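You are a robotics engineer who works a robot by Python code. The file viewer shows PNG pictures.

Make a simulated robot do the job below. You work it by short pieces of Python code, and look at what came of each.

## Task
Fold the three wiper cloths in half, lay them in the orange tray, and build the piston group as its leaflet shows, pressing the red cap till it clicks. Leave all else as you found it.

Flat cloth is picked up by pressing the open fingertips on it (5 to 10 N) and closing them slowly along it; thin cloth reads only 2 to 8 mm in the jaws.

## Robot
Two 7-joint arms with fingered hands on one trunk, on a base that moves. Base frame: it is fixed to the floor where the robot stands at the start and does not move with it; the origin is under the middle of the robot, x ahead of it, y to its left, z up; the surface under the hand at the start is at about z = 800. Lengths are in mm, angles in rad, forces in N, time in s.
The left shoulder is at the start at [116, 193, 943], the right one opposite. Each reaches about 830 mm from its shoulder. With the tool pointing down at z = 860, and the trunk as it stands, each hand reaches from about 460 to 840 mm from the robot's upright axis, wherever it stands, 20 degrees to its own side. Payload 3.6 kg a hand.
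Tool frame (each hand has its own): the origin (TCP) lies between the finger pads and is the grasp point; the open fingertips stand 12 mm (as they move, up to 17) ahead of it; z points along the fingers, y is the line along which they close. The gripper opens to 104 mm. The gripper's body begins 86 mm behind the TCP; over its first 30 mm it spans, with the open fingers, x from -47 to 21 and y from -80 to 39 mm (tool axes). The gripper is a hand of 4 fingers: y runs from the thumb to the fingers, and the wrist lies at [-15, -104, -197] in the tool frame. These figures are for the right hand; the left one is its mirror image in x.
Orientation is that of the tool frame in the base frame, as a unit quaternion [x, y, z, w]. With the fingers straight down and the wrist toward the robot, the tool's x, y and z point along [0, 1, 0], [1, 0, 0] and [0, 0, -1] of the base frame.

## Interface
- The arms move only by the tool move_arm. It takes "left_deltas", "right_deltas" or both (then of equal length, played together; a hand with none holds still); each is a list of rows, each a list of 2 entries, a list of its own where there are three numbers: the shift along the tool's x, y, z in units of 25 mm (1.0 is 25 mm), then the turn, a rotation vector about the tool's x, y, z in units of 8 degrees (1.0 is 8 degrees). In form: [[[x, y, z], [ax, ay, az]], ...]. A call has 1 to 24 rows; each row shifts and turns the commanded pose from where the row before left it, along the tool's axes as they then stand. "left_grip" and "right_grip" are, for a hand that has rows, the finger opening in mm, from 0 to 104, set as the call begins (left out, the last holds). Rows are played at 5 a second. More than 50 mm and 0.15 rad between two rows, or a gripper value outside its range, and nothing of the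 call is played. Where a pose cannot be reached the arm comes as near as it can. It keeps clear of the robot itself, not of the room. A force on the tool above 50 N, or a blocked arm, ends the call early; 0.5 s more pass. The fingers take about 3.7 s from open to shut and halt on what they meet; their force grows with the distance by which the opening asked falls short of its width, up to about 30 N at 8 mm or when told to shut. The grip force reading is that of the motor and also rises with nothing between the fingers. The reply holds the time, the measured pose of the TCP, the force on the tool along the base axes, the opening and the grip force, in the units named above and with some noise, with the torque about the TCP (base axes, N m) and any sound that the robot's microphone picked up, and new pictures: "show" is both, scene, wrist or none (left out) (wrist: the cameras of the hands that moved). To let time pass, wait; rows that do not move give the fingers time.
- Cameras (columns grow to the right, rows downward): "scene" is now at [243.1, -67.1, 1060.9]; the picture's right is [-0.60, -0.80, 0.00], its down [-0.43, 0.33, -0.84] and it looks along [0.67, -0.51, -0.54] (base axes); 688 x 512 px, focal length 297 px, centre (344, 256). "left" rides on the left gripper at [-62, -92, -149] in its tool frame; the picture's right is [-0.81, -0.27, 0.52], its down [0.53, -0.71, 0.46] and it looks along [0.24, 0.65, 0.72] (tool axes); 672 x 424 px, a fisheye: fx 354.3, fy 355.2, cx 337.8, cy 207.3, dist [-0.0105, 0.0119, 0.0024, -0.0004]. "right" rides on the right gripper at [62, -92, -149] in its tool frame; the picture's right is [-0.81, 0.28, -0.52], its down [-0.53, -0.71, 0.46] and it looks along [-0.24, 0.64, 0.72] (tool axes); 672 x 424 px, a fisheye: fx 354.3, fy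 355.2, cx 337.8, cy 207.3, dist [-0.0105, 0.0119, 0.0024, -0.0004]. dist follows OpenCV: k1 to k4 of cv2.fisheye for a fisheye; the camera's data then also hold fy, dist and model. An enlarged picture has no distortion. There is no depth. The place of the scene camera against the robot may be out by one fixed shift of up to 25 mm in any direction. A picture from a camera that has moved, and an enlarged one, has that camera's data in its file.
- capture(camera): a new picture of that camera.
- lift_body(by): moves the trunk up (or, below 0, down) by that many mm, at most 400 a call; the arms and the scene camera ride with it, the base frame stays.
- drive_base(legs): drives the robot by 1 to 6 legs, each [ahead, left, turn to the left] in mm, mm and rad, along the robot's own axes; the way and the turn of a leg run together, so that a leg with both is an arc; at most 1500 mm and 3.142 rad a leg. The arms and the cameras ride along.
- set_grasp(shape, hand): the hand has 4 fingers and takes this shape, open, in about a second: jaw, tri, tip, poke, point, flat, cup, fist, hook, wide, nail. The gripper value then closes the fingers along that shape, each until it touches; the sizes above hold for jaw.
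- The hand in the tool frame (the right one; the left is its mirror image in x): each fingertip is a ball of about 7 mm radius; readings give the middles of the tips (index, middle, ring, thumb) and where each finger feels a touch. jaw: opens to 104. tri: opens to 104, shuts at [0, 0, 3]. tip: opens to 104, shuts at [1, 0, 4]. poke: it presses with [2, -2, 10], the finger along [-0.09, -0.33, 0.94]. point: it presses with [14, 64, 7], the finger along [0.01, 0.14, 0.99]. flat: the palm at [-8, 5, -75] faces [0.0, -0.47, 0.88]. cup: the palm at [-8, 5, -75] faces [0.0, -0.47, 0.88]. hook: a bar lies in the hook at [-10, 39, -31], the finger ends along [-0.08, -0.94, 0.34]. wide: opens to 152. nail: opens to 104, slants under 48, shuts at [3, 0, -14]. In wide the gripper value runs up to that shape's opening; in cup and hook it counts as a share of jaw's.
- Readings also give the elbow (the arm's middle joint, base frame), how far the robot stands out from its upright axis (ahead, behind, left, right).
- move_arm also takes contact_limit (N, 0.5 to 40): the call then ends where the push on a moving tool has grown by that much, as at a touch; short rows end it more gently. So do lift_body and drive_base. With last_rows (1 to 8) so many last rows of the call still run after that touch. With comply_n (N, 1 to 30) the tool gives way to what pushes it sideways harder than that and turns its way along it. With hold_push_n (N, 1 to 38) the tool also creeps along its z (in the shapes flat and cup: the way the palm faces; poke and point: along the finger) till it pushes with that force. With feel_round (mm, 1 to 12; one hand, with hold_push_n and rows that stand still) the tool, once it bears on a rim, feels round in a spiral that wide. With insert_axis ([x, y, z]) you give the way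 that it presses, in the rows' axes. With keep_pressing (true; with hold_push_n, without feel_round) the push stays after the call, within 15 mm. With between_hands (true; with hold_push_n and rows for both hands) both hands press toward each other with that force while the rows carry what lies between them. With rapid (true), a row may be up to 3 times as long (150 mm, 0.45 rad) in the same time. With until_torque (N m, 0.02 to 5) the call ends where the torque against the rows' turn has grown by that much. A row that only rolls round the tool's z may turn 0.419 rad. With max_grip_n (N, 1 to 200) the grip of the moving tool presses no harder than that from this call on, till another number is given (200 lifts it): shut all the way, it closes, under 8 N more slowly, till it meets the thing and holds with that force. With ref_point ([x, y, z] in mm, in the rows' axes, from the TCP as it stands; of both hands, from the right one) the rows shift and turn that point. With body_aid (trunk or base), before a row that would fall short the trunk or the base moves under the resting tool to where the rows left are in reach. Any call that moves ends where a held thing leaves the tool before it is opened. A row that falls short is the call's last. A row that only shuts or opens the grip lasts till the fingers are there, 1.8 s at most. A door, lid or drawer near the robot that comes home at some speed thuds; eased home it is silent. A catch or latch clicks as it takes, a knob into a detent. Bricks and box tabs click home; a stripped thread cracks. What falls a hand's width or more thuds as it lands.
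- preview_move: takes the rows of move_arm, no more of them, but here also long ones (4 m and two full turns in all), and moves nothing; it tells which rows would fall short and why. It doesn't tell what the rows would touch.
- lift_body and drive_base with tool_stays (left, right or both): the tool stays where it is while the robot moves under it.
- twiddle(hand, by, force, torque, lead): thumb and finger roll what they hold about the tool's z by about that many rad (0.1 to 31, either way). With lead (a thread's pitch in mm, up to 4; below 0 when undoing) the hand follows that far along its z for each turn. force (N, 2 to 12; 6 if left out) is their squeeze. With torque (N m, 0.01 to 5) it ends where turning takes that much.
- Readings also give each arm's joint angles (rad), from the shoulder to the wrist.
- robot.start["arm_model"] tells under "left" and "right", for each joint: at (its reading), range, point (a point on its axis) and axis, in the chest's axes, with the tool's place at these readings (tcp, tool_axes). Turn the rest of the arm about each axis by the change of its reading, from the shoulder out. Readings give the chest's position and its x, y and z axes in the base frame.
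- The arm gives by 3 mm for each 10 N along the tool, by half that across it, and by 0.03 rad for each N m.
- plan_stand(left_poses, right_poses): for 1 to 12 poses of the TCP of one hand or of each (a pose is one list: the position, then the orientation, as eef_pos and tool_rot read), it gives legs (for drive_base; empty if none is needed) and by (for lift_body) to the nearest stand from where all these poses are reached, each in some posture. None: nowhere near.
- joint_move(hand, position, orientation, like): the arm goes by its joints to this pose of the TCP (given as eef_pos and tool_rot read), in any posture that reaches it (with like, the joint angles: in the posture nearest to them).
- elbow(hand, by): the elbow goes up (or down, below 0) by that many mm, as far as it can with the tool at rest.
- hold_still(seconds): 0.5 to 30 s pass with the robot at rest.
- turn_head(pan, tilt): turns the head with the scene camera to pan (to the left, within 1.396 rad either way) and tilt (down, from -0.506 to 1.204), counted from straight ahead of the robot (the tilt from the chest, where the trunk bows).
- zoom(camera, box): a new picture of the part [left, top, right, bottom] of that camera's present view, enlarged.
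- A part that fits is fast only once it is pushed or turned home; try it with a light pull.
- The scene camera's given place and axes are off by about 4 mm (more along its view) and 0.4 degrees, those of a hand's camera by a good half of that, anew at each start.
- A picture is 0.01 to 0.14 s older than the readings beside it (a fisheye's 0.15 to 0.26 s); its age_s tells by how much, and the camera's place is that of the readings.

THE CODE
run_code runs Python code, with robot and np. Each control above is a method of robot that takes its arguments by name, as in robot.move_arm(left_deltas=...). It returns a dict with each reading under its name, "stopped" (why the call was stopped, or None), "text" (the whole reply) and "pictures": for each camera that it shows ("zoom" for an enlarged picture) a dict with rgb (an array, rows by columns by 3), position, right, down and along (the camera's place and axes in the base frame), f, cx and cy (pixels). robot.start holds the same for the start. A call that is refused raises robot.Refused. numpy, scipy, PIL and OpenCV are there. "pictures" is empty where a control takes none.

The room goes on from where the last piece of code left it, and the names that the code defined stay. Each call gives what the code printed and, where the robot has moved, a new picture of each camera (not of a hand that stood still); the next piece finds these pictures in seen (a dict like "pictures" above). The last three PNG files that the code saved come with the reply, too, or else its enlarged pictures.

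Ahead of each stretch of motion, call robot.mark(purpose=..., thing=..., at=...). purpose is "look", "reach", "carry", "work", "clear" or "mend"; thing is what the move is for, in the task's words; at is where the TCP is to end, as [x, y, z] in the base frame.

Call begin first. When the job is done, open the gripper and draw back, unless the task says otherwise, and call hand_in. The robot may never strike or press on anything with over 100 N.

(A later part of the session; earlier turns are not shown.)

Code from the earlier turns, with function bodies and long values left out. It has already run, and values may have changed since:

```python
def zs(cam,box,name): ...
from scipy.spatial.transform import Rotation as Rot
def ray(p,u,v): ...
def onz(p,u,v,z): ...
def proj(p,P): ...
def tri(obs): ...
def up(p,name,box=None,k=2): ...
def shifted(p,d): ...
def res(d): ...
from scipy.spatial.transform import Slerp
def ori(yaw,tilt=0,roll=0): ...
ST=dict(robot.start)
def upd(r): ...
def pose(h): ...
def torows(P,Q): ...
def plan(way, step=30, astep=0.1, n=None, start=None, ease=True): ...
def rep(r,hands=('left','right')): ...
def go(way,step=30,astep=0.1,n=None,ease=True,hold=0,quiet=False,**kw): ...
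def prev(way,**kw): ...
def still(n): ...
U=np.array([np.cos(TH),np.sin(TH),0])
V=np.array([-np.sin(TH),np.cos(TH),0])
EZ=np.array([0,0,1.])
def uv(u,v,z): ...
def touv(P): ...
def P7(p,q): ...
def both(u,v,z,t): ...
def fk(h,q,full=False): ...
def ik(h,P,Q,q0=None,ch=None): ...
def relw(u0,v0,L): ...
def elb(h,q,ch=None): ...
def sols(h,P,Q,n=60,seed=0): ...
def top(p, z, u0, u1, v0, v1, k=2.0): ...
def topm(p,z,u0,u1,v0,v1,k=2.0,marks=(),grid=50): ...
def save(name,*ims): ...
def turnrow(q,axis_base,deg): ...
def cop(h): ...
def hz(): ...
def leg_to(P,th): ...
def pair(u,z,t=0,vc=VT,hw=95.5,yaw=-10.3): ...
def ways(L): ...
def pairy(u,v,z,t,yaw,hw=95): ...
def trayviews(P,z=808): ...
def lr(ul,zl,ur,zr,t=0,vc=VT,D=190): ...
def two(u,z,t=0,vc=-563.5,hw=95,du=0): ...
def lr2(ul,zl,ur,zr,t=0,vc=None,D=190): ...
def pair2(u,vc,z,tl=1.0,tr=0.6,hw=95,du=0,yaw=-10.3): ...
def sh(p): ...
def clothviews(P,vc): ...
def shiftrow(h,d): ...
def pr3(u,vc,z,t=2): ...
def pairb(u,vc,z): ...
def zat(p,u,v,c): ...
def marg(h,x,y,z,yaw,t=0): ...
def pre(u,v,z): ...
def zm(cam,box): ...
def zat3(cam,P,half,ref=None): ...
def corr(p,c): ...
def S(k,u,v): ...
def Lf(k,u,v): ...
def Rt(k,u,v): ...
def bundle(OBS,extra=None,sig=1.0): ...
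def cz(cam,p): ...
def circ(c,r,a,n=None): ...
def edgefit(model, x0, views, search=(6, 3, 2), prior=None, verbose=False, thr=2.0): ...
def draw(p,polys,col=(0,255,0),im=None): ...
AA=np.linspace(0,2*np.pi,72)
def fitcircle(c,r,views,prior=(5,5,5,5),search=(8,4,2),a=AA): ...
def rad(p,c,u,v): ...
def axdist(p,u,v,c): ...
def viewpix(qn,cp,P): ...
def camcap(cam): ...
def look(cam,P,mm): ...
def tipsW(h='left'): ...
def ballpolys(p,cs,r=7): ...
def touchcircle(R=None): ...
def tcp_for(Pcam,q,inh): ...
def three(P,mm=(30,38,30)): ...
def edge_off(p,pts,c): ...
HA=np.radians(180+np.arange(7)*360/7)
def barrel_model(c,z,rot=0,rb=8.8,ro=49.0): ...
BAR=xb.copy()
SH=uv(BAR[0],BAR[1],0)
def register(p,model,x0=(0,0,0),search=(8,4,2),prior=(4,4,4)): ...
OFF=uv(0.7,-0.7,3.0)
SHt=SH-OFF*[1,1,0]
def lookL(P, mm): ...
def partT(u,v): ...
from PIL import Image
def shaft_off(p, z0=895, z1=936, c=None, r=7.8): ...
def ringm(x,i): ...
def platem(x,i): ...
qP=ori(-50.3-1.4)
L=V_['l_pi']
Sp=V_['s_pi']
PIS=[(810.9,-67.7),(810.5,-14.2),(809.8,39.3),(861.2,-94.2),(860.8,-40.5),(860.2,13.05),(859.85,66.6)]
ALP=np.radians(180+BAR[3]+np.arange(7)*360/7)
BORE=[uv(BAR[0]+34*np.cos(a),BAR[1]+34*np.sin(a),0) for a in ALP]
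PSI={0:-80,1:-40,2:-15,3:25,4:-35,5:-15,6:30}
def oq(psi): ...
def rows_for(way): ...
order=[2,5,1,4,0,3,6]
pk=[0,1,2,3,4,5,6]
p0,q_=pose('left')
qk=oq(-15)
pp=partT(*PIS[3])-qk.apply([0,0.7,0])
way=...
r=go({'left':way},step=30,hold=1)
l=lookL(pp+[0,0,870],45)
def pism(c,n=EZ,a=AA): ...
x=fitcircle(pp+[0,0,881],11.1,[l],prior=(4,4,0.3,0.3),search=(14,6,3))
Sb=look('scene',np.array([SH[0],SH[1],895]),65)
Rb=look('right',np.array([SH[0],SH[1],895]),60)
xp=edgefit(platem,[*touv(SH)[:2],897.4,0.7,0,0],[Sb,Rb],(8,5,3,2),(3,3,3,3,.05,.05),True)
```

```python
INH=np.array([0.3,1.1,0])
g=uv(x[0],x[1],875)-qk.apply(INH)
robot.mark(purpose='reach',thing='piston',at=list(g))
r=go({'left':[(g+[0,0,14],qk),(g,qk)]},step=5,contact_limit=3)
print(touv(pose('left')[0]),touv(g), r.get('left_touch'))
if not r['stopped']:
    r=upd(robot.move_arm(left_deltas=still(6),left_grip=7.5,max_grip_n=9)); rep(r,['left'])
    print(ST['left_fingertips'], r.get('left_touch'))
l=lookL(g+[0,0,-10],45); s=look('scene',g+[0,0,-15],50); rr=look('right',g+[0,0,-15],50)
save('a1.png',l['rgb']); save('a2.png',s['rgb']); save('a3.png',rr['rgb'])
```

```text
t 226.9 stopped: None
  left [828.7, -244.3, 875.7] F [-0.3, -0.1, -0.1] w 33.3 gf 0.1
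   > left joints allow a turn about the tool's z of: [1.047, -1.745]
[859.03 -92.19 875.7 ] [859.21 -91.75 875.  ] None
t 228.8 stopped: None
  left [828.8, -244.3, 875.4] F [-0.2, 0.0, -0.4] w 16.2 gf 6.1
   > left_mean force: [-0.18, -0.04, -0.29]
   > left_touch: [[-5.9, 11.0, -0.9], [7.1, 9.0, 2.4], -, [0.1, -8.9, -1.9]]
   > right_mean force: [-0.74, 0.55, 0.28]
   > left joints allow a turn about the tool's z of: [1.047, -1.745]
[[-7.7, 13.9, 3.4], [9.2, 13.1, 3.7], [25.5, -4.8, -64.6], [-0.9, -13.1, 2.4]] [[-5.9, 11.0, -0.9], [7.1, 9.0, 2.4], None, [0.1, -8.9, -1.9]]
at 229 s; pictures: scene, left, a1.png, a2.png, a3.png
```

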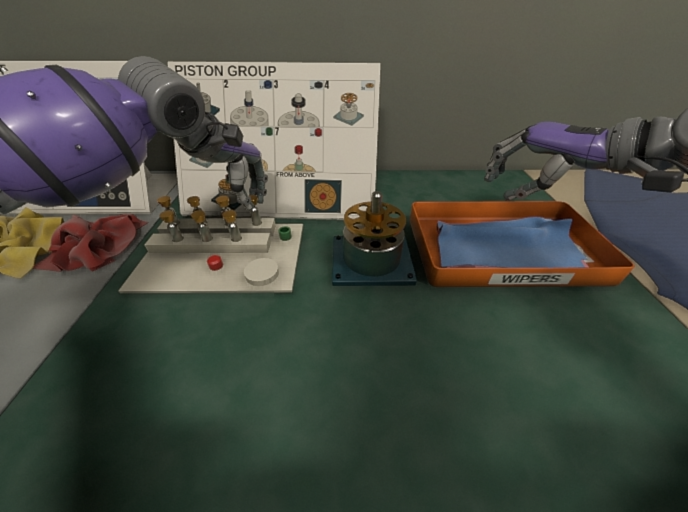

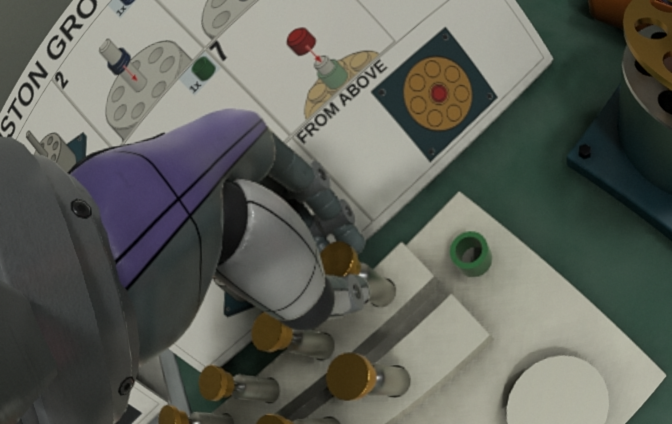

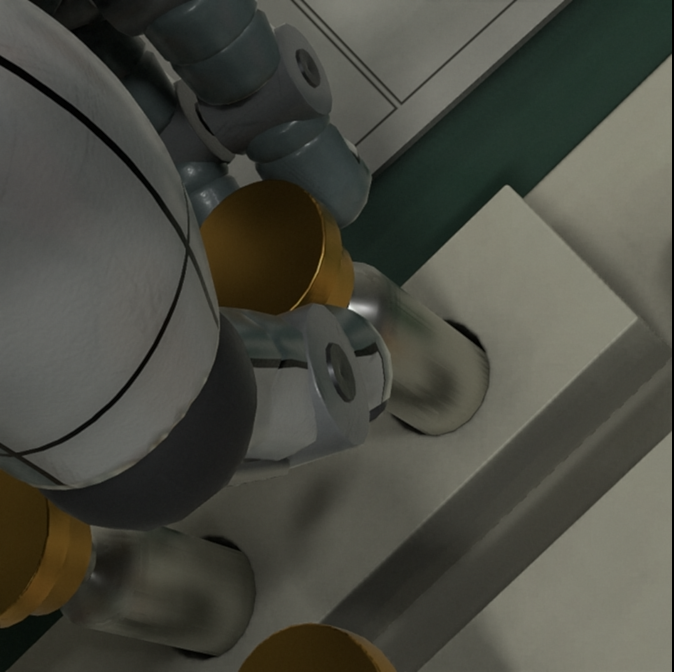

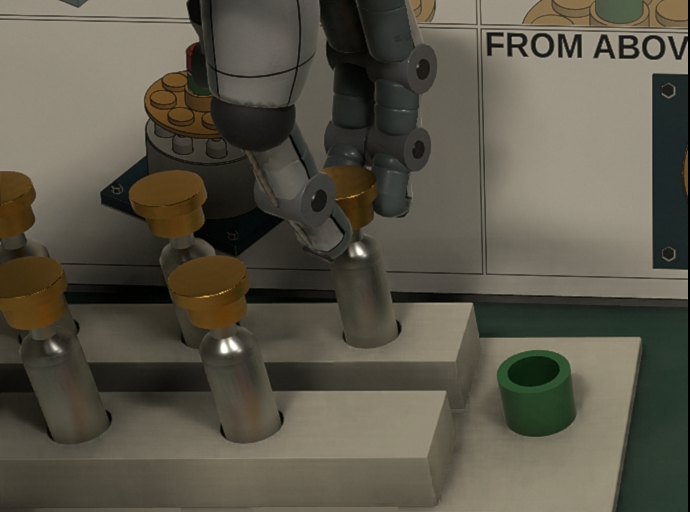

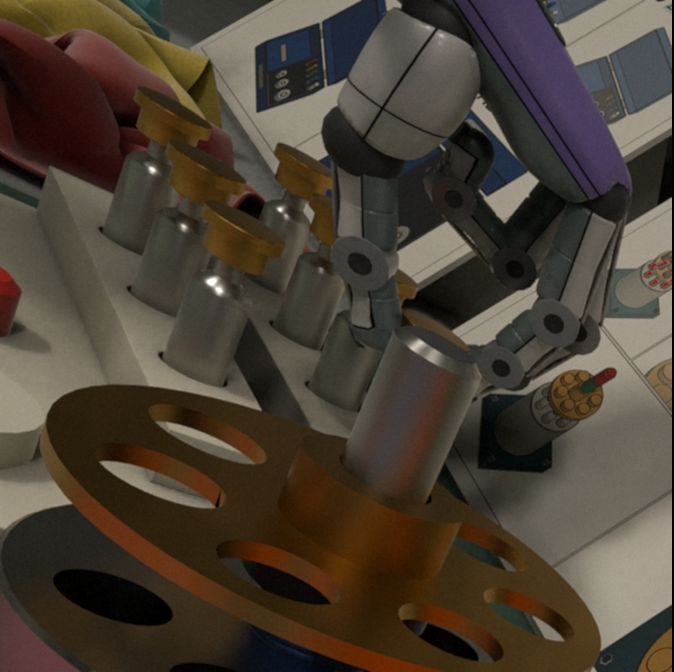

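```python
k=2; qk=oq(PSI[k])
p0,_=pose('left')
tg=BORE[k]-OFF*[1,1,0]-qk.apply([0.3,1.5,0])
robot.mark(purpose='carry',thing='piston',at=list(tg+[0,0,971]))
r=go({'left':[(p0+[0,0,26],qk)]},step=6,contact_limit=5)
if not r['stopped']:
    way=[(uv(855,-105,945),qk),(uv(825,-215,1015),qk),(uv(795,-320,1022),qk),(tg+[0,0,1005],qk),(tg+[0,0,971],qk)]
    r=go({'left':way},step=26,hold=2)
    P=BORE[k]+[0,0,930]
    T3=three(P,(55,70,55))
    for kk,v in T3.items(): save('a_'+kk+'.png',v['rgb'])
```

```text
t 230.5 stopped: None
  left [829.4, -244.2, 901.1] F [-0.4, -0.3, -1.1] w 13.9 gf 9.6
   > left_touch: [[-6.0, 10.2, -1.5], [6.7, 9.8, 2.2], -, [1.4, -7.6, -1.7]]
   > left joints allow a turn about the tool's z of: [1.047, -1.745]
t 234.2 stopped: None
  left [710.4, -481.8, 971.9] F [-0.4, -0.5, -1.5] w 13.9 gf 8.8
   > left_mean force: [-0.54, -0.3, -1.57]
   > left_touch: [[-5.9, 10.4, 0.3], [6.7, 10.3, 2.9], -, [1.2, -8.4, -1.0]]
   > right_mean force: [-0.71, 0.24, 0.3]
   > left joints allow a turn about the tool's z of: [1.396, -1.047]
at 234 s; pictures: scene, left, a_left.png, a_scene.png, a_right.png
```

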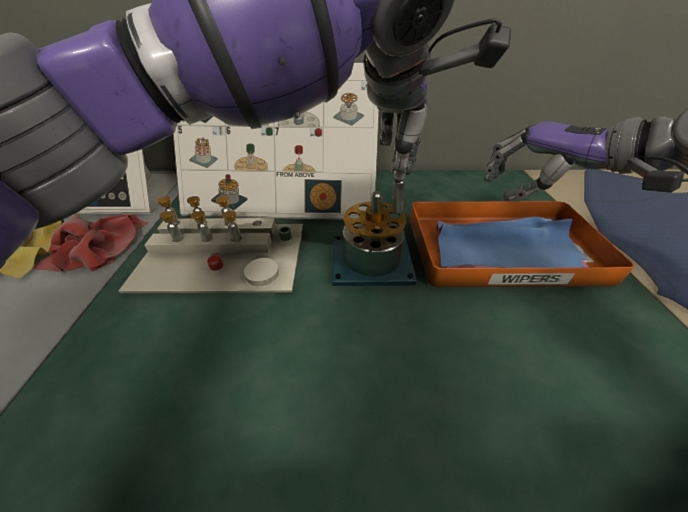

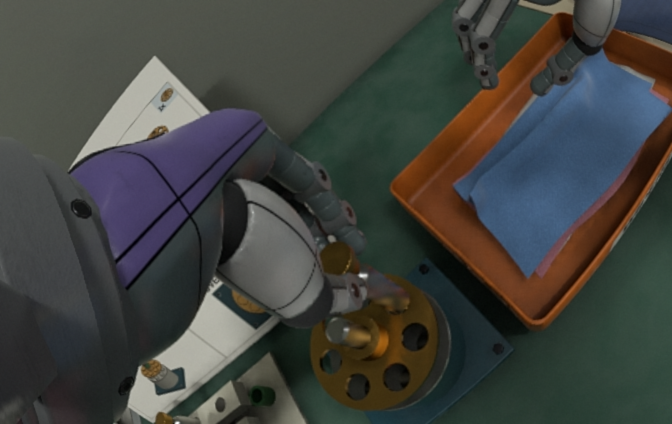

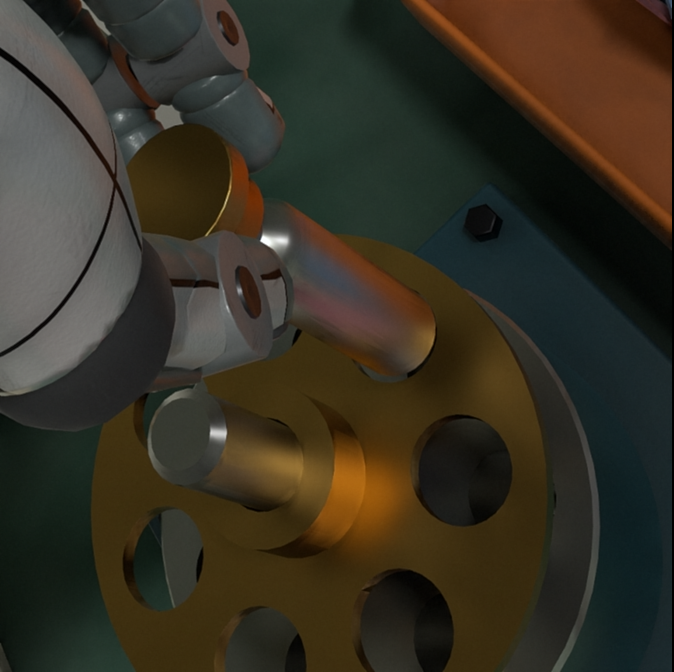

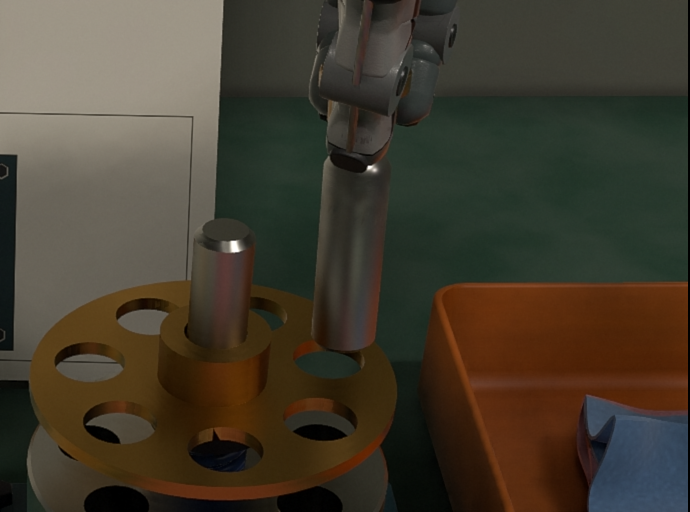

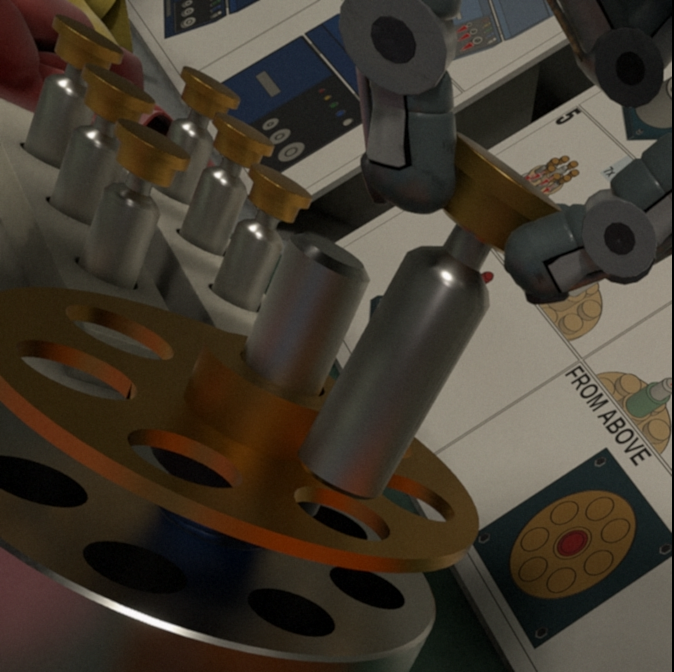

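```python
XP=xp.copy()
def reg_plate(p,skip=()):
    m=platem(XP,0); m=[m[0]]+[m[3+i] for i in range(7) if i not in skip]
    x=edgefit(lambda x,i:[a-uv(*x) for a in m],[0,0,0],[p],(12,6,3,2),(2,2,2))
    return shifted(p,uv(*x)),x
def sil(c,n,r,o,s0,s1,N=30):
    d=c-o; e=np.cross(d,n); e/=np.linalg.norm(e); dd=np.cross(n,e)  # dd: away from the camera, across the axis
    D=abs(d@dd); s=np.linspace(s0,s1,N)[:,None]; a=r/D
    return [c+n*s+sg*e*r*np.sqrt(1-a*a)-dd*r*a for sg in(-1,1)]
def pbody(x,p,R=8.25):
    c=uv(*x[:3]); n=EZ+U*x[3]+V*x[4]; n/=np.linalg.norm(n); o=p['position']
    d=touv(o)-touv(c); a0=np.arctan2(d[1],d[0])
    return sil(c,n,R,o,3,44)+[circ(c+n*0.6,R-0.2,a0+np.linspace(-1.0,1.0,20),n)]
def fit_piston(views,x0,search=(22,12,6,3,2)):
    return edgefit(lambda x,i:pbody(x,views[i]),x0,views,search,(3,3,3,.06,.06),True)
RG={}
for kk,p in T3.items():
    RG[kk],d=reg_plate(p); print(kk,d)
b=touv(BORE[k])
xq=fit_piston([RG['scene'],RG['right']],[b[0],b[1]-3,905,0,0]); print(xq,b)
for kk in RG: save('a_'+kk+'.png',draw(RG[kk],pbody(xq,RG[kk])+platem(XP,0)))
```

```text
left [-1.57  2.04  1.76]
scene [-1.78  0.21  1.19]
right [ 0.23  0.41 -0.24]
  rms 0.38 n 120
[ 783.29 -349.03  906.78    0.06    0.03] [ 787.19 -347.54    0.  ]
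at 234 s; pictures: a_left.png, a_scene.png, a_right.png
```

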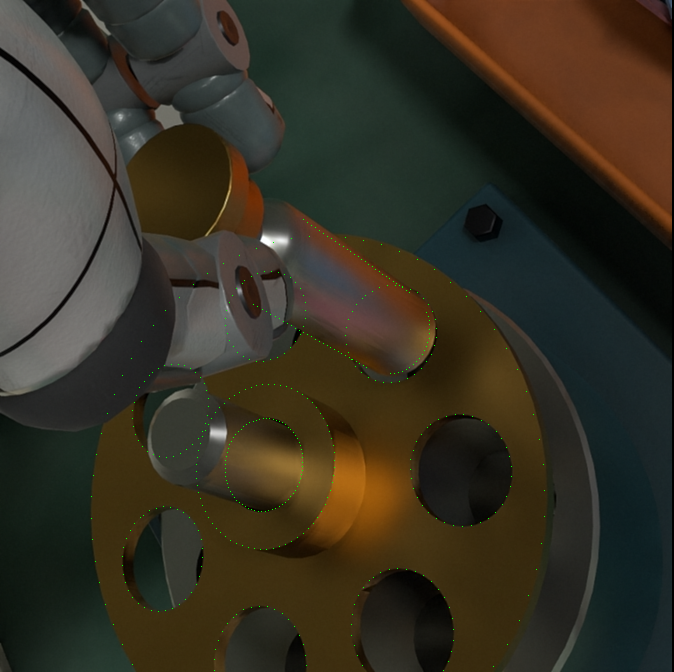

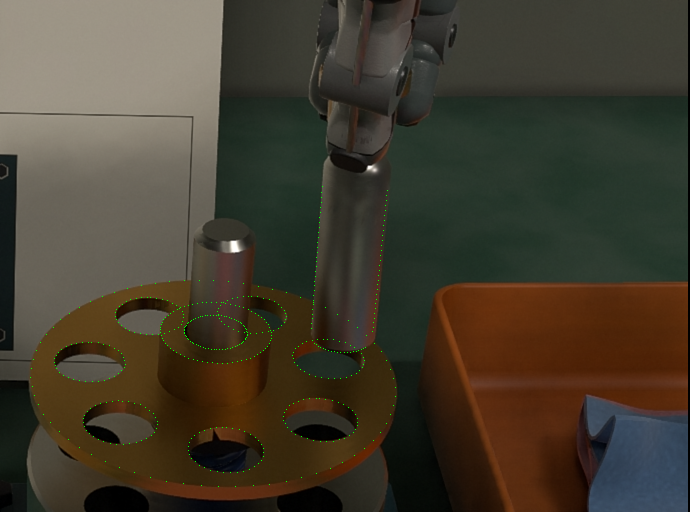

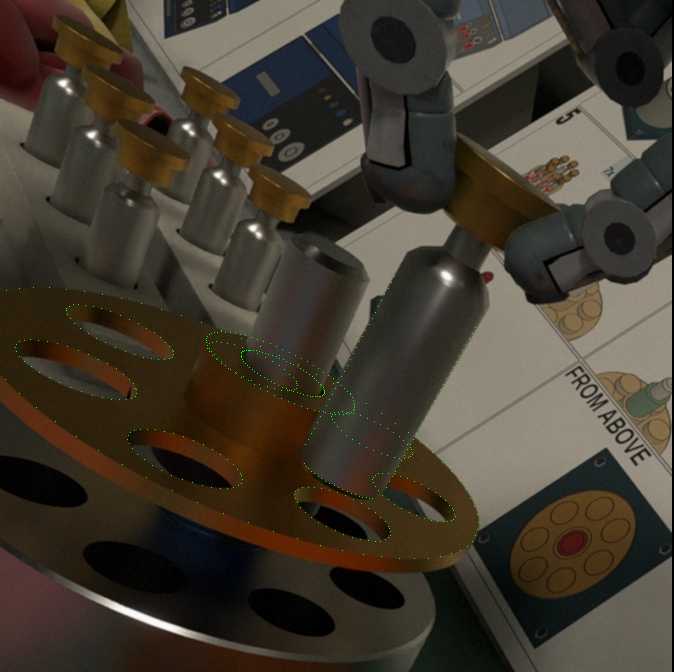

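```python
def crop(p,polys,P,half=110,sc=3):
    u,v=proj(p,P); u0,v0=int(u-half),int(v-half)
    im=Image.fromarray(p['rgb']).crop((u0,v0,u0+2*half,v0+2*half)).resize((2*half*sc,2*half*sc),Image.BICUBIC)
    a=np.clip(255*(np.array(im)/255.)**0.7,0,255).astype(np.uint8).copy()
    for Pl in polys:
        for uu,vv in proj(p,Pl):
            X,Y=int(round((uu-u0+.5)*sc-.5)),int(round((vv-v0+.5)*sc-.5))
            if 0<=X<a.shape[1]-1 and 0<=Y<a.shape[0]-1: a[Y:Y+2,X:X+2]=(0,255,0)
    return a
vs=[RG['scene'],RG['right'],RG['left']]
x6=edgefit(lambda x,i:pbody(x,vs[i],x[5]),[*xq,8.3],vs,(6,4,3,2),(3,3,3,.06,.06,.5),True); print(x6)
c=uv(*x6[:3])+[0,0,22]
save('a1.png',crop(vs[0],pbody(x6,vs[0],x6[5]),c,120,3),crop(vs[1],pbody(x6,vs[1],x6[5]),c,180,2))
save('a2.png',crop(vs[2],pbody(x6,vs[2],x6[5]),c,120,3))
```

```text
rms 0.58 n 229
[ 782.5  -349.54  907.07    0.08    0.04    8.46]
at 234 s; pictures: a1.png, a2.png
```

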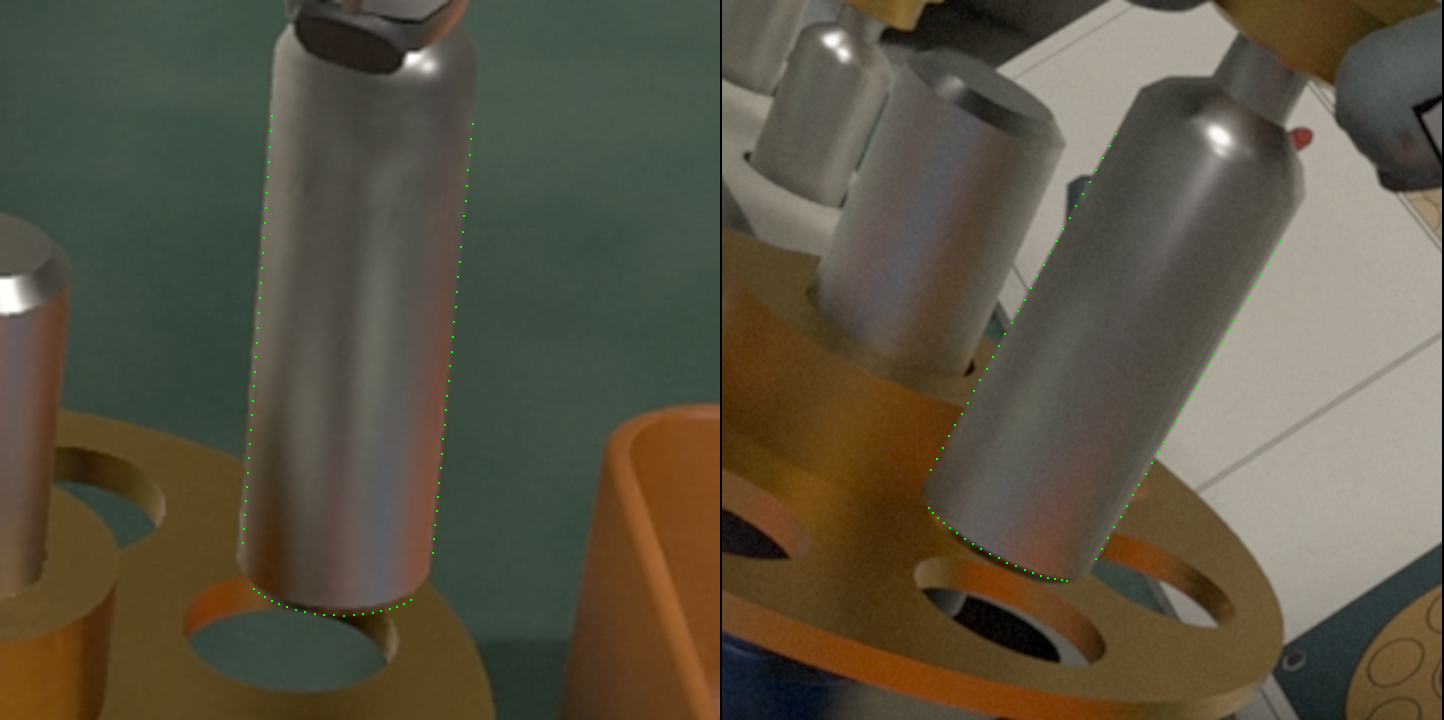

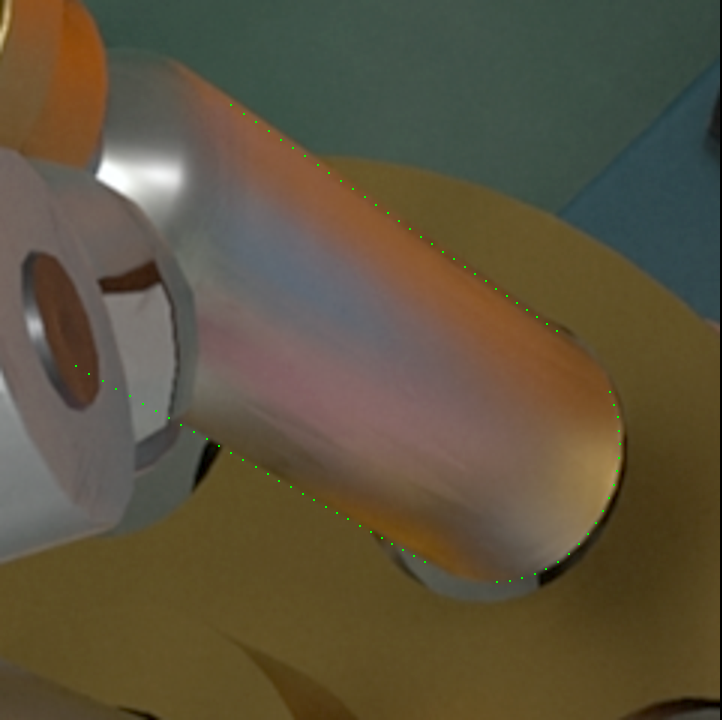

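```python
def right_up(xq,k,zb):
    p,q=pose('left'); c=uv(*xq[:3])-OFF; n=EZ+U*xq[3]+V*xq[4]; n/=np.linalg.norm(n)
    ax=np.cross(n,EZ); R=Rot.from_rotvec(ax/np.linalg.norm(ax)*np.arcsin(np.linalg.norm(ax)))
    ct=BORE[k]+[0,0,zb]-OFF
    return ct+R.apply(p-c),R*q
xa=(xq+x6[:5])/2
pn,qn=right_up(xa,k,902)
print(touv(pn),touv(pose('left')[0]))
robot.mark(purpose='carry',thing='piston',at=[pn[0],pn[1],915])
r=go({'left':[(pn,qn)]},n=4,hold=2)
def meas(k,zb,x0=None,cams=('scene','right','left'),show=True):
    global T3,RG
    T3=three(BORE[k]+[0,0,zb+24],(55,70,55)); RG={}
    for kk in cams: RG[kk],d=reg_plate(T3[kk],skip=DONE)
    b=touv(BORE[k]); vs=[RG[c] for c in cams]
    x=edgefit(lambda x,i:pbody(x,vs[i],8.35),x0 if x0 is not None else [b[0],b[1],zb,0,0],vs,(14,8,5,3,2),(3,3,3,.06,.06),True)
    print('bottom off',np.round(x[:2]-b[:2],2),'z',x[2].round(1),'tilt',np.round(x[3:5],3))
    c=uv(*x[:3])+[0,0,22]
    if show: save('a1.png',*[crop(RG[kk],pbody(x,RG[kk],8.35),c,*{'scene':(110,3),'right':(165,2),'left':(110,3)}[kk]) for kk in cams])
    return x
DONE=[]
xq=meas(k,902)
```

```text
[ 784.63 -347.48  967.03] [ 785.1  -347.01  971.9 ]
t 235.5 stopped: None
  left [710.1, -482.2, 967.3] F [-0.4, -0.1, -1.0] w 13.9 gf 8.4
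   > left_mean force: [-0.44, -0.21, -1.28]
   > left_touch: [[-5.8, 9.7, 0.2], [6.3, 9.2, 1.7], -, [0.9, -8.0, -0.6]]
   > right_mean force: [-0.69, 0.26, 0.25]
   > left joints allow a turn about the tool's z of: [1.571, -1.222]
  rms 0.5 n 224
bottom off [ 0.01 -0.83] z 902.8 tilt [0.01 0.01]
at 236 s; pictures: scene, left, a1.png
```

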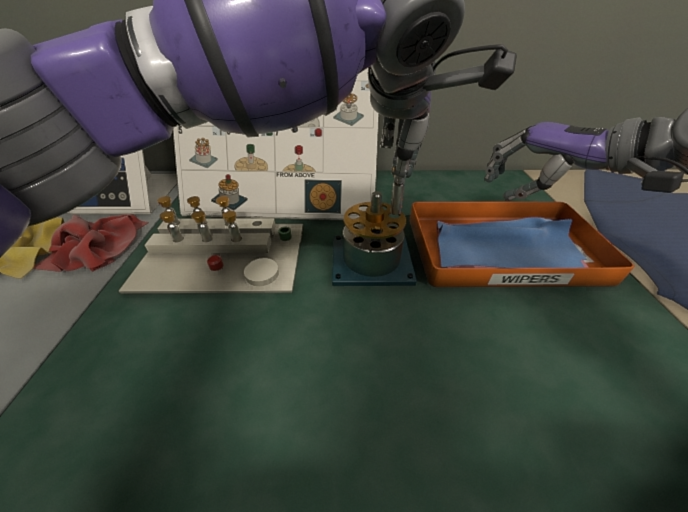

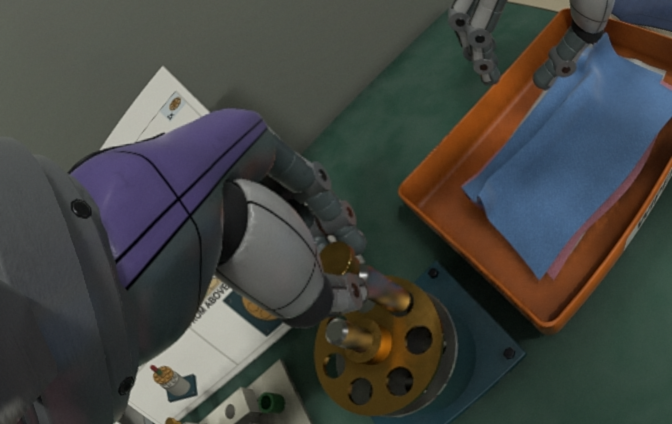

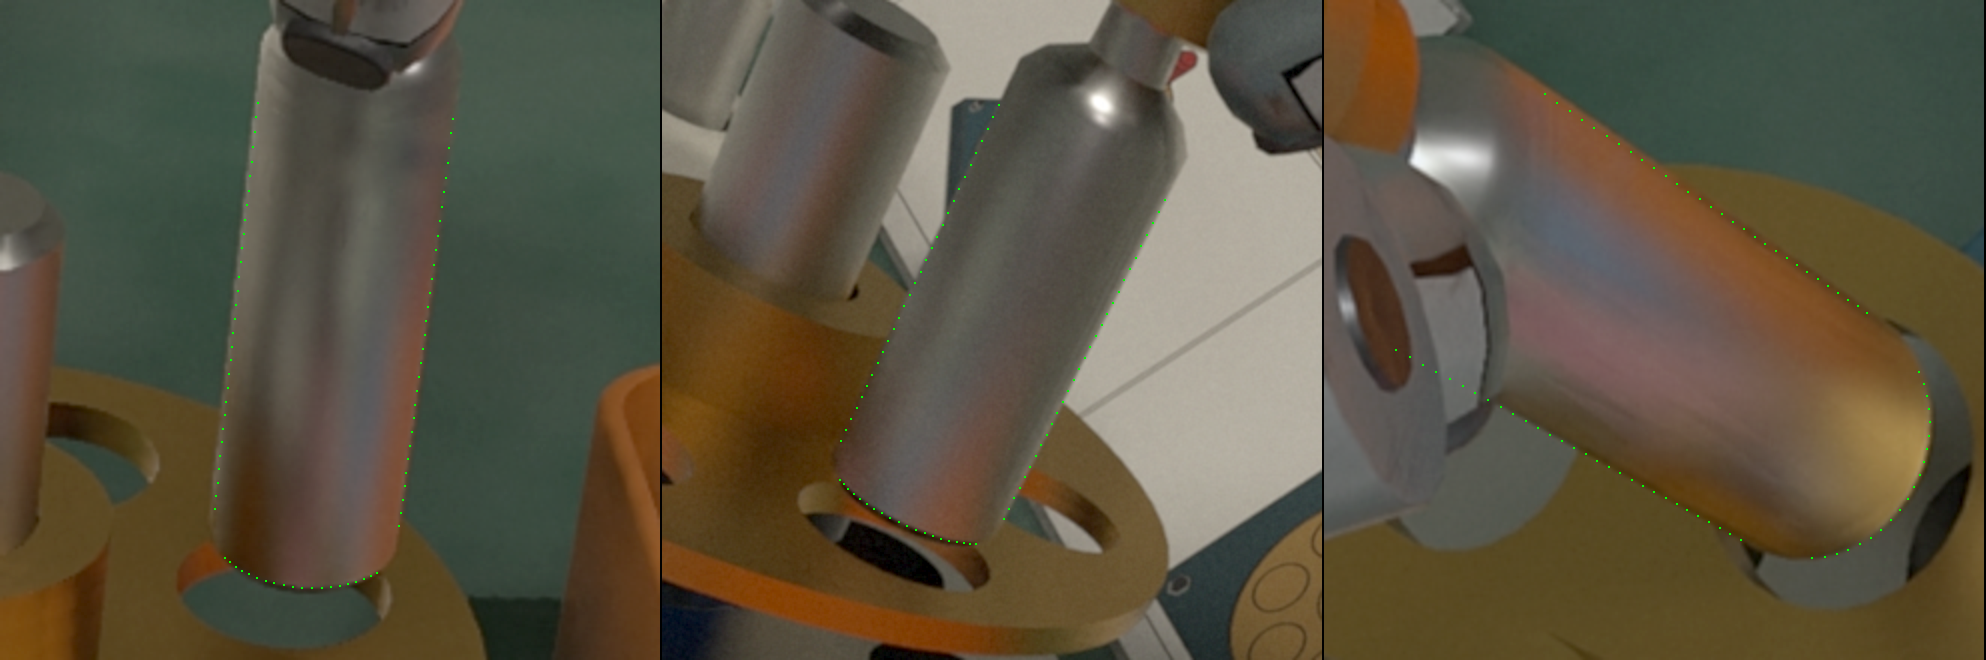

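```python
pn,qn=right_up(xq*[1,1,1,.5,.5],k,900)
robot.mark(purpose='carry',thing='piston',at=[pn[0],pn[1],915])
r=go({'left':[(pn,qn),(np.r_[pn[:2],915],qn)]},step=5,contact_limit=3)
print(touv(pn),touv(pose('left')[0]))
T3=three(BORE[k]+[0,0,895],(55,70,55))
save('a1.png',T3['scene']['rgb'],T3['right']['rgb'])
```

```text
t 238.4 stopped: None
  left [709.8, -480.8, 915.0] F [-0.4, 0.1, -1.5] w 14.5 gf 8.8
   > left_touch: [[-5.9, 9.1, -0.3], [7.3, 8.9, 2.2], -, [2.5, -7.8, -1.6]]
   > left joints allow a turn about the tool's z of: [1.571, -1.222]
[ 784.58 -347.06  964.47] [ 784.33 -346.14  915.  ]
at 238 s; pictures: scene, left, a1.png
```

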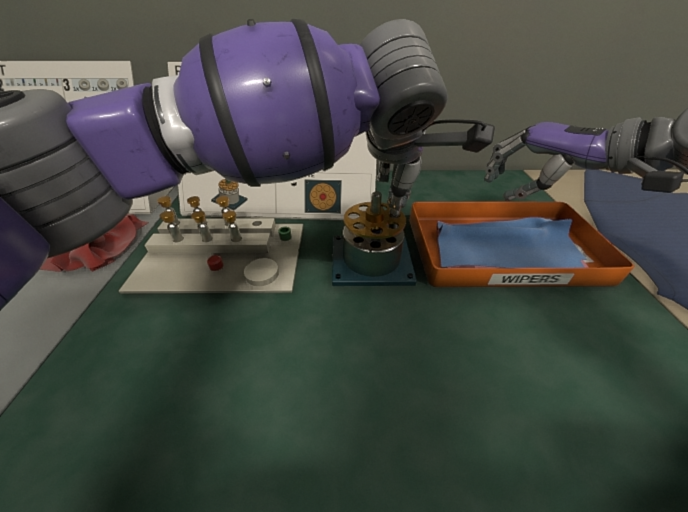

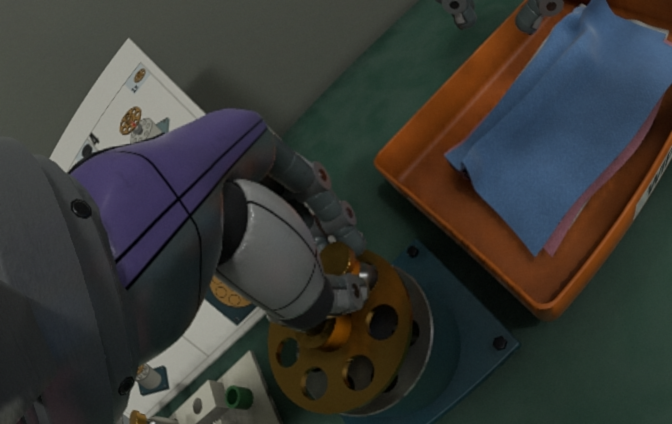

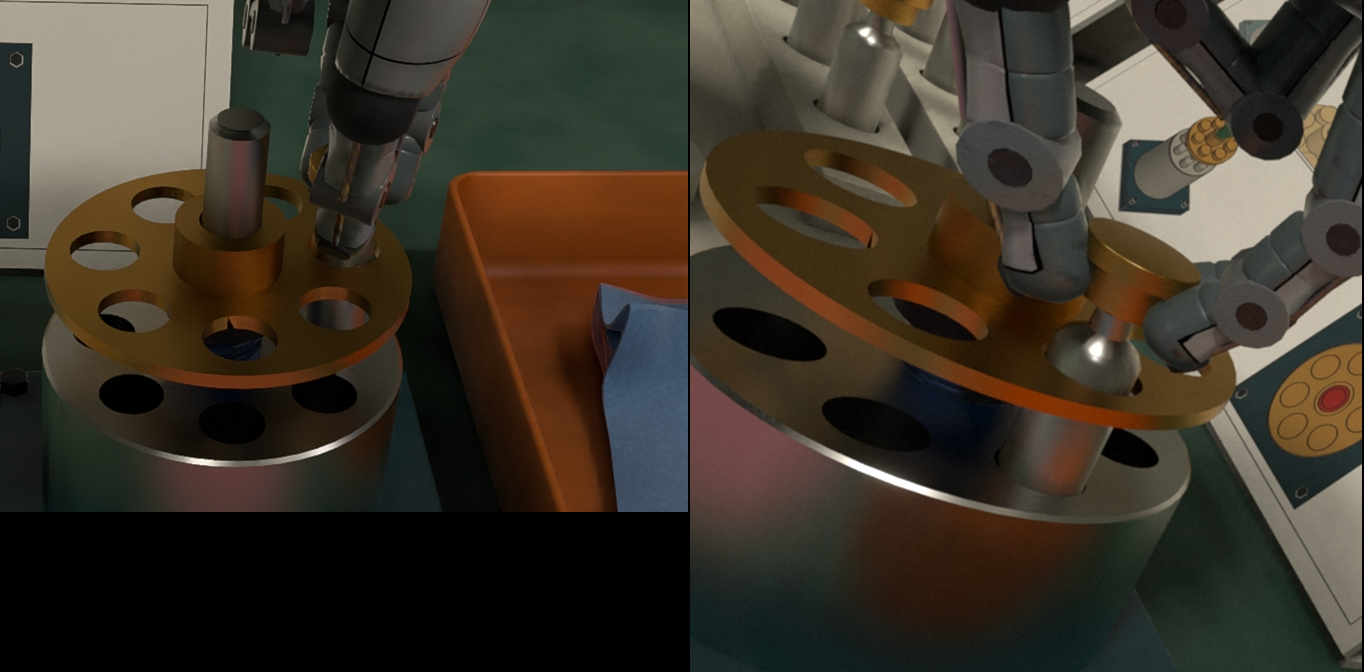

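```python
def release_and_next(j,psi,grip=29):
    global pp,qk,x
    p0,q_=pose('left')
    robot.mark(purpose='clear',thing='piston',at=[p0[0],p0[1],957])
    r=upd(robot.move_arm(left_deltas=still(3),left_grip=grip)); rep(r,['left'])
    qk=oq(psi)
    pp=partT(*PIS[j])+U*0.5-V*0.3-qk.apply(INH)
    robot.mark(purpose='reach',thing='piston',at=list(pp+[0,0,899]))
    a=np.r_[p0[:2],958]; b=pp+[0,0,925]
    S=Slerp([0,1],Rot.concatenate([q_,qk]))
    way=[(np.r_[p0[:2],937],q_),(a,q_),((a*.72+b*.28)*[1,1,0]+[0,0,968],S(.3)),((a*.15+b*.85)*[1,1,0]+[0,0,940],S(.92)),(pp+[0,0,912],qk),(pp+[0,0,899],qk)]
    r=go({'left':way},step=32,hold=1)
    l=lookL(pp+[0,0,870],45)
    x=fitcircle(pp+qk.apply(INH)+[0,0,881],11.0,[l],prior=(4,4,0.3,0.3),search=(14,6,3)); print(x,touv(partT(*PIS[j])))
    Sb=look('scene',np.array([SH[0],SH[1],895]),65); Rb=look('right',np.array([SH[0],SH[1],895]),60)
    save('a1.png',draw(l,pism(uv(*x[:3]))+[circ(uv(x[0],x[1],825.5),9,AA)]),Sb['rgb'],Rb['rgb'])
    return Sb,Rb
INH=np.array([0.4,2.3,0])
Sb,Rb=release_and_next(4,-15)
DONE=[2]
def fit_plate(Sb,Rb):
    def m(x,i):
        a=platem(x,i); return a[:3]+[a[3+j] for j in range(7) if j not in DONE]
    xp=edgefit(m,XP,[Sb,Rb],(8,5,3,2),(3,3,3,3,.05,.05),True); print('plate',xp); return xp
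xp=fit_plate(Sb,Rb)
```

```text
t 240.0 stopped: None
  left [709.8, -480.8, 915.6] F [-0.4, 0.0, -0.3] w 29.9 gf 0.1
   > left_mean force: [-0.47, -0.06, -0.91]
   > right_mean force: [-0.69, 0.25, 0.24]
   > left joints allow a turn about the tool's z of: [1.571, -1.222]
t 243.2 stopped: None
  left [837.2, -190.4, 897.7] F [-0.4, -0.1, -0.3] w 29.9 gf 0.0
   > left joints allow a turn about the tool's z of: [1.047, -1.92]
[860.37 -37.55 881.    10.83] [859.4 -37.7   0. ]
  rms 0.49 n 714
plate [ 779.54 -314.39  897.58    1.37   -0.     -0.  ]
at 243 s; pictures: scene, left
```

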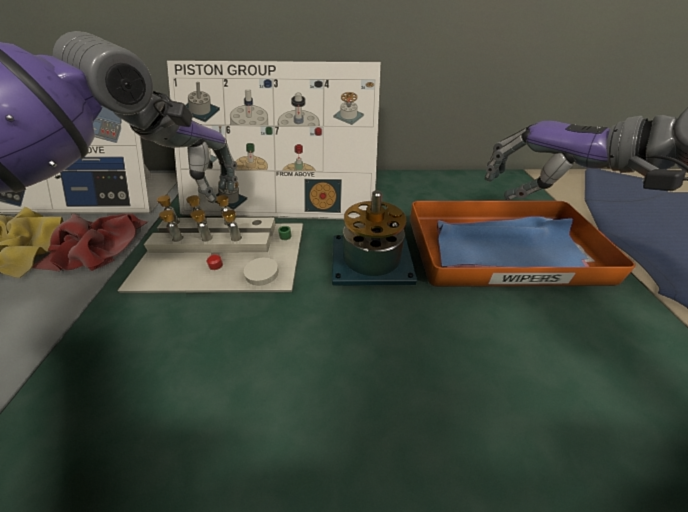

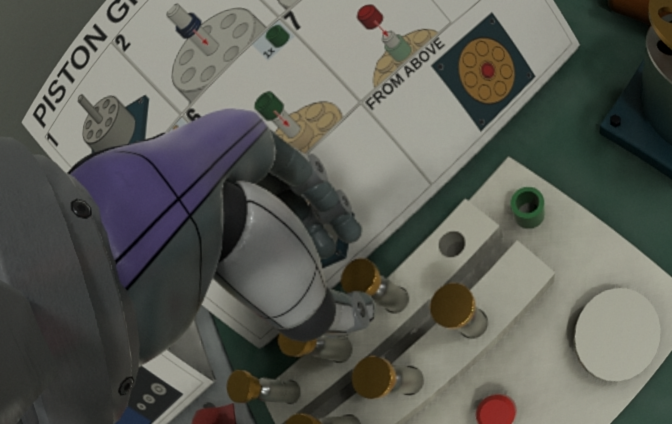

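```python
save('a2.png',Sb['rgb'],Rb['rgb'])
```

```text
at 243 s; pictures: a2.png
```

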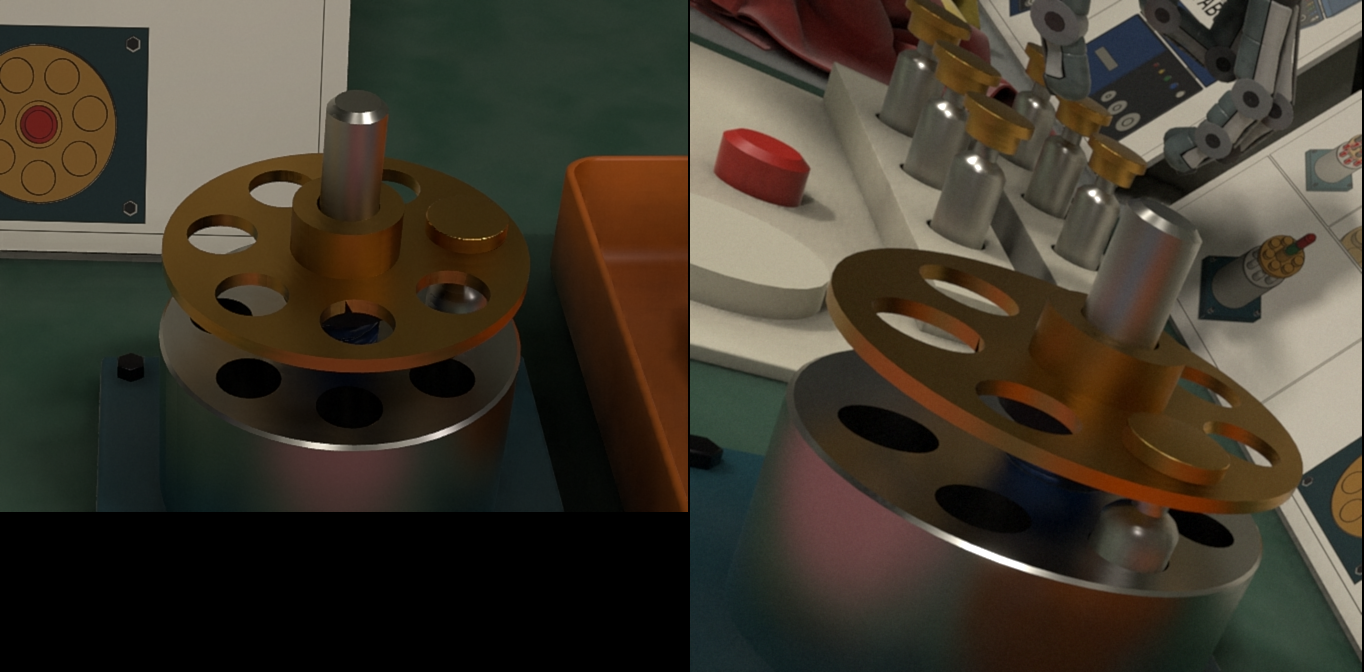

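```python
def pfull(x,p,Lp,R=8.35):
    c=uv(*x[:3]); n=EZ+U*x[3]+V*x[4]; n/=np.linalg.norm(n); o=p['position']
    d=touv(o)-touv(c); a0=np.arctan2(d[1],d[0])
    s=sil(c,n,R,o,3,44)
    return [s[0][:20],s[1][:20],circ(c+n*0.6,R-0.2,a0+np.linspace(-1.3,1.3,30),n),circ(c+n*Lp,10.8,a0+np.linspace(0.1,3.3,45),n)]
pl=RG['left']
xL=edgefit(lambda x,i:pfull(x,pl,x[5]),[*xq,73],[pl],(14,8,4,2),(.05,.05,.05,.002,.002,3),True); print(xL)
LP=xL[5]
save('a2.png',crop(pl,pfull(xL,pl,LP),uv(*xL[:3])+[0,0,40],200,2))
def grab(x,zoff=-6):
    g=uv(x[0],x[1],881+zoff)-qk.apply(INH)
    robot.mark(purpose='reach',thing='piston',at=list(g))
    r=go({'left':[(g+[0,0,14],qk),(g,qk)]},step=5,contact_limit=3,quiet=True)
    print(touv(pose('left')[0]),touv(g), r['stopped'], r.get('left_touch'))
    if r['stopped']: return False
    r=upd(robot.move_arm(left_deltas=still(5),left_grip=7.5,max_grip_n=9))
    print(ST['left_gripper_width'],ST['left_grip_force'],ST['left_fingertips'], r.get('left_touch'))
    t=r.get('left_touch')
    if not t or t[0] is None or t[1] is None or t[3] is None or ST['left_grip_force']<4: return False
    p0,_=pose('left')
    robot.mark(purpose='carry',thing='piston',at=[SHt[0],SHt[1],968])
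    r=go({'left':[(p0+[0,0,27],qk)]},step=6,contact_limit=5)
    return not r['stopped']
def inhand():
    p,q=pose('left'); l=lookL(p+[0,0,-30],55)
    c0=touv(p+q.apply([-0.8,-1,68]))
    x=edgefit(lambda x,i:pfull(x,l,LP),[*c0,0,0],[l],(20,12,6,3,2),(4,4,2,.06,.06),True)
    n=EZ+U*x[3]+V*x[4]; n/=np.linalg.norm(n)
    cb=q.inv().apply(uv(*x[:3])-p); nt=q.inv().apply(n)
    print('in hand: bottom',cb.round(2),'axis',nt.round(3),'top',(cb+nt*LP).round(2))
    save('a1.png',crop(l,pfull(x,l,LP),uv(*x[:3])+[0,0,40],200,2))
    return cb,nt
if grab(x): cb,nt=inhand()
```

```text
rms 0.42 n 116
[ 787.16 -348.33  902.82    0.01    0.01   75.18]
[858.17 -38.27 875.8 ] [858.04 -37.34 875.  ] None None
11.9 9.6 [[-8.0, 11.9, 4.2], [8.6, 11.7, 4.0], [24.7, -5.3, -63.6], [0.3, -12.3, 2.9]] [[-4.8, 9.1, -0.1], [7.5, 7.2, 3.3], None, [-0.1, -8.6, -2.5]]
t 248.8 stopped: None
  left [837.6, -190.5, 902.0] F [-0.2, -0.4, -1.2] w 11.9 gf 9.2
   > left_touch: [[-5.5, 9.2, -0.4], [7.0, 8.6, 2.2], -, [1.7, -7.4, -1.3]]
   > left joints allow a turn about the tool's z of: [1.047, -1.92]
  rms 0.58 n 83
in hand: bottom [-0.22 -0.81 71.23] axis [ 0.01 -0.02 -1.  ] top [ 0.88 -2.1  -3.93]
at 249 s; pictures: scene, left, a2.png, a1.png
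```

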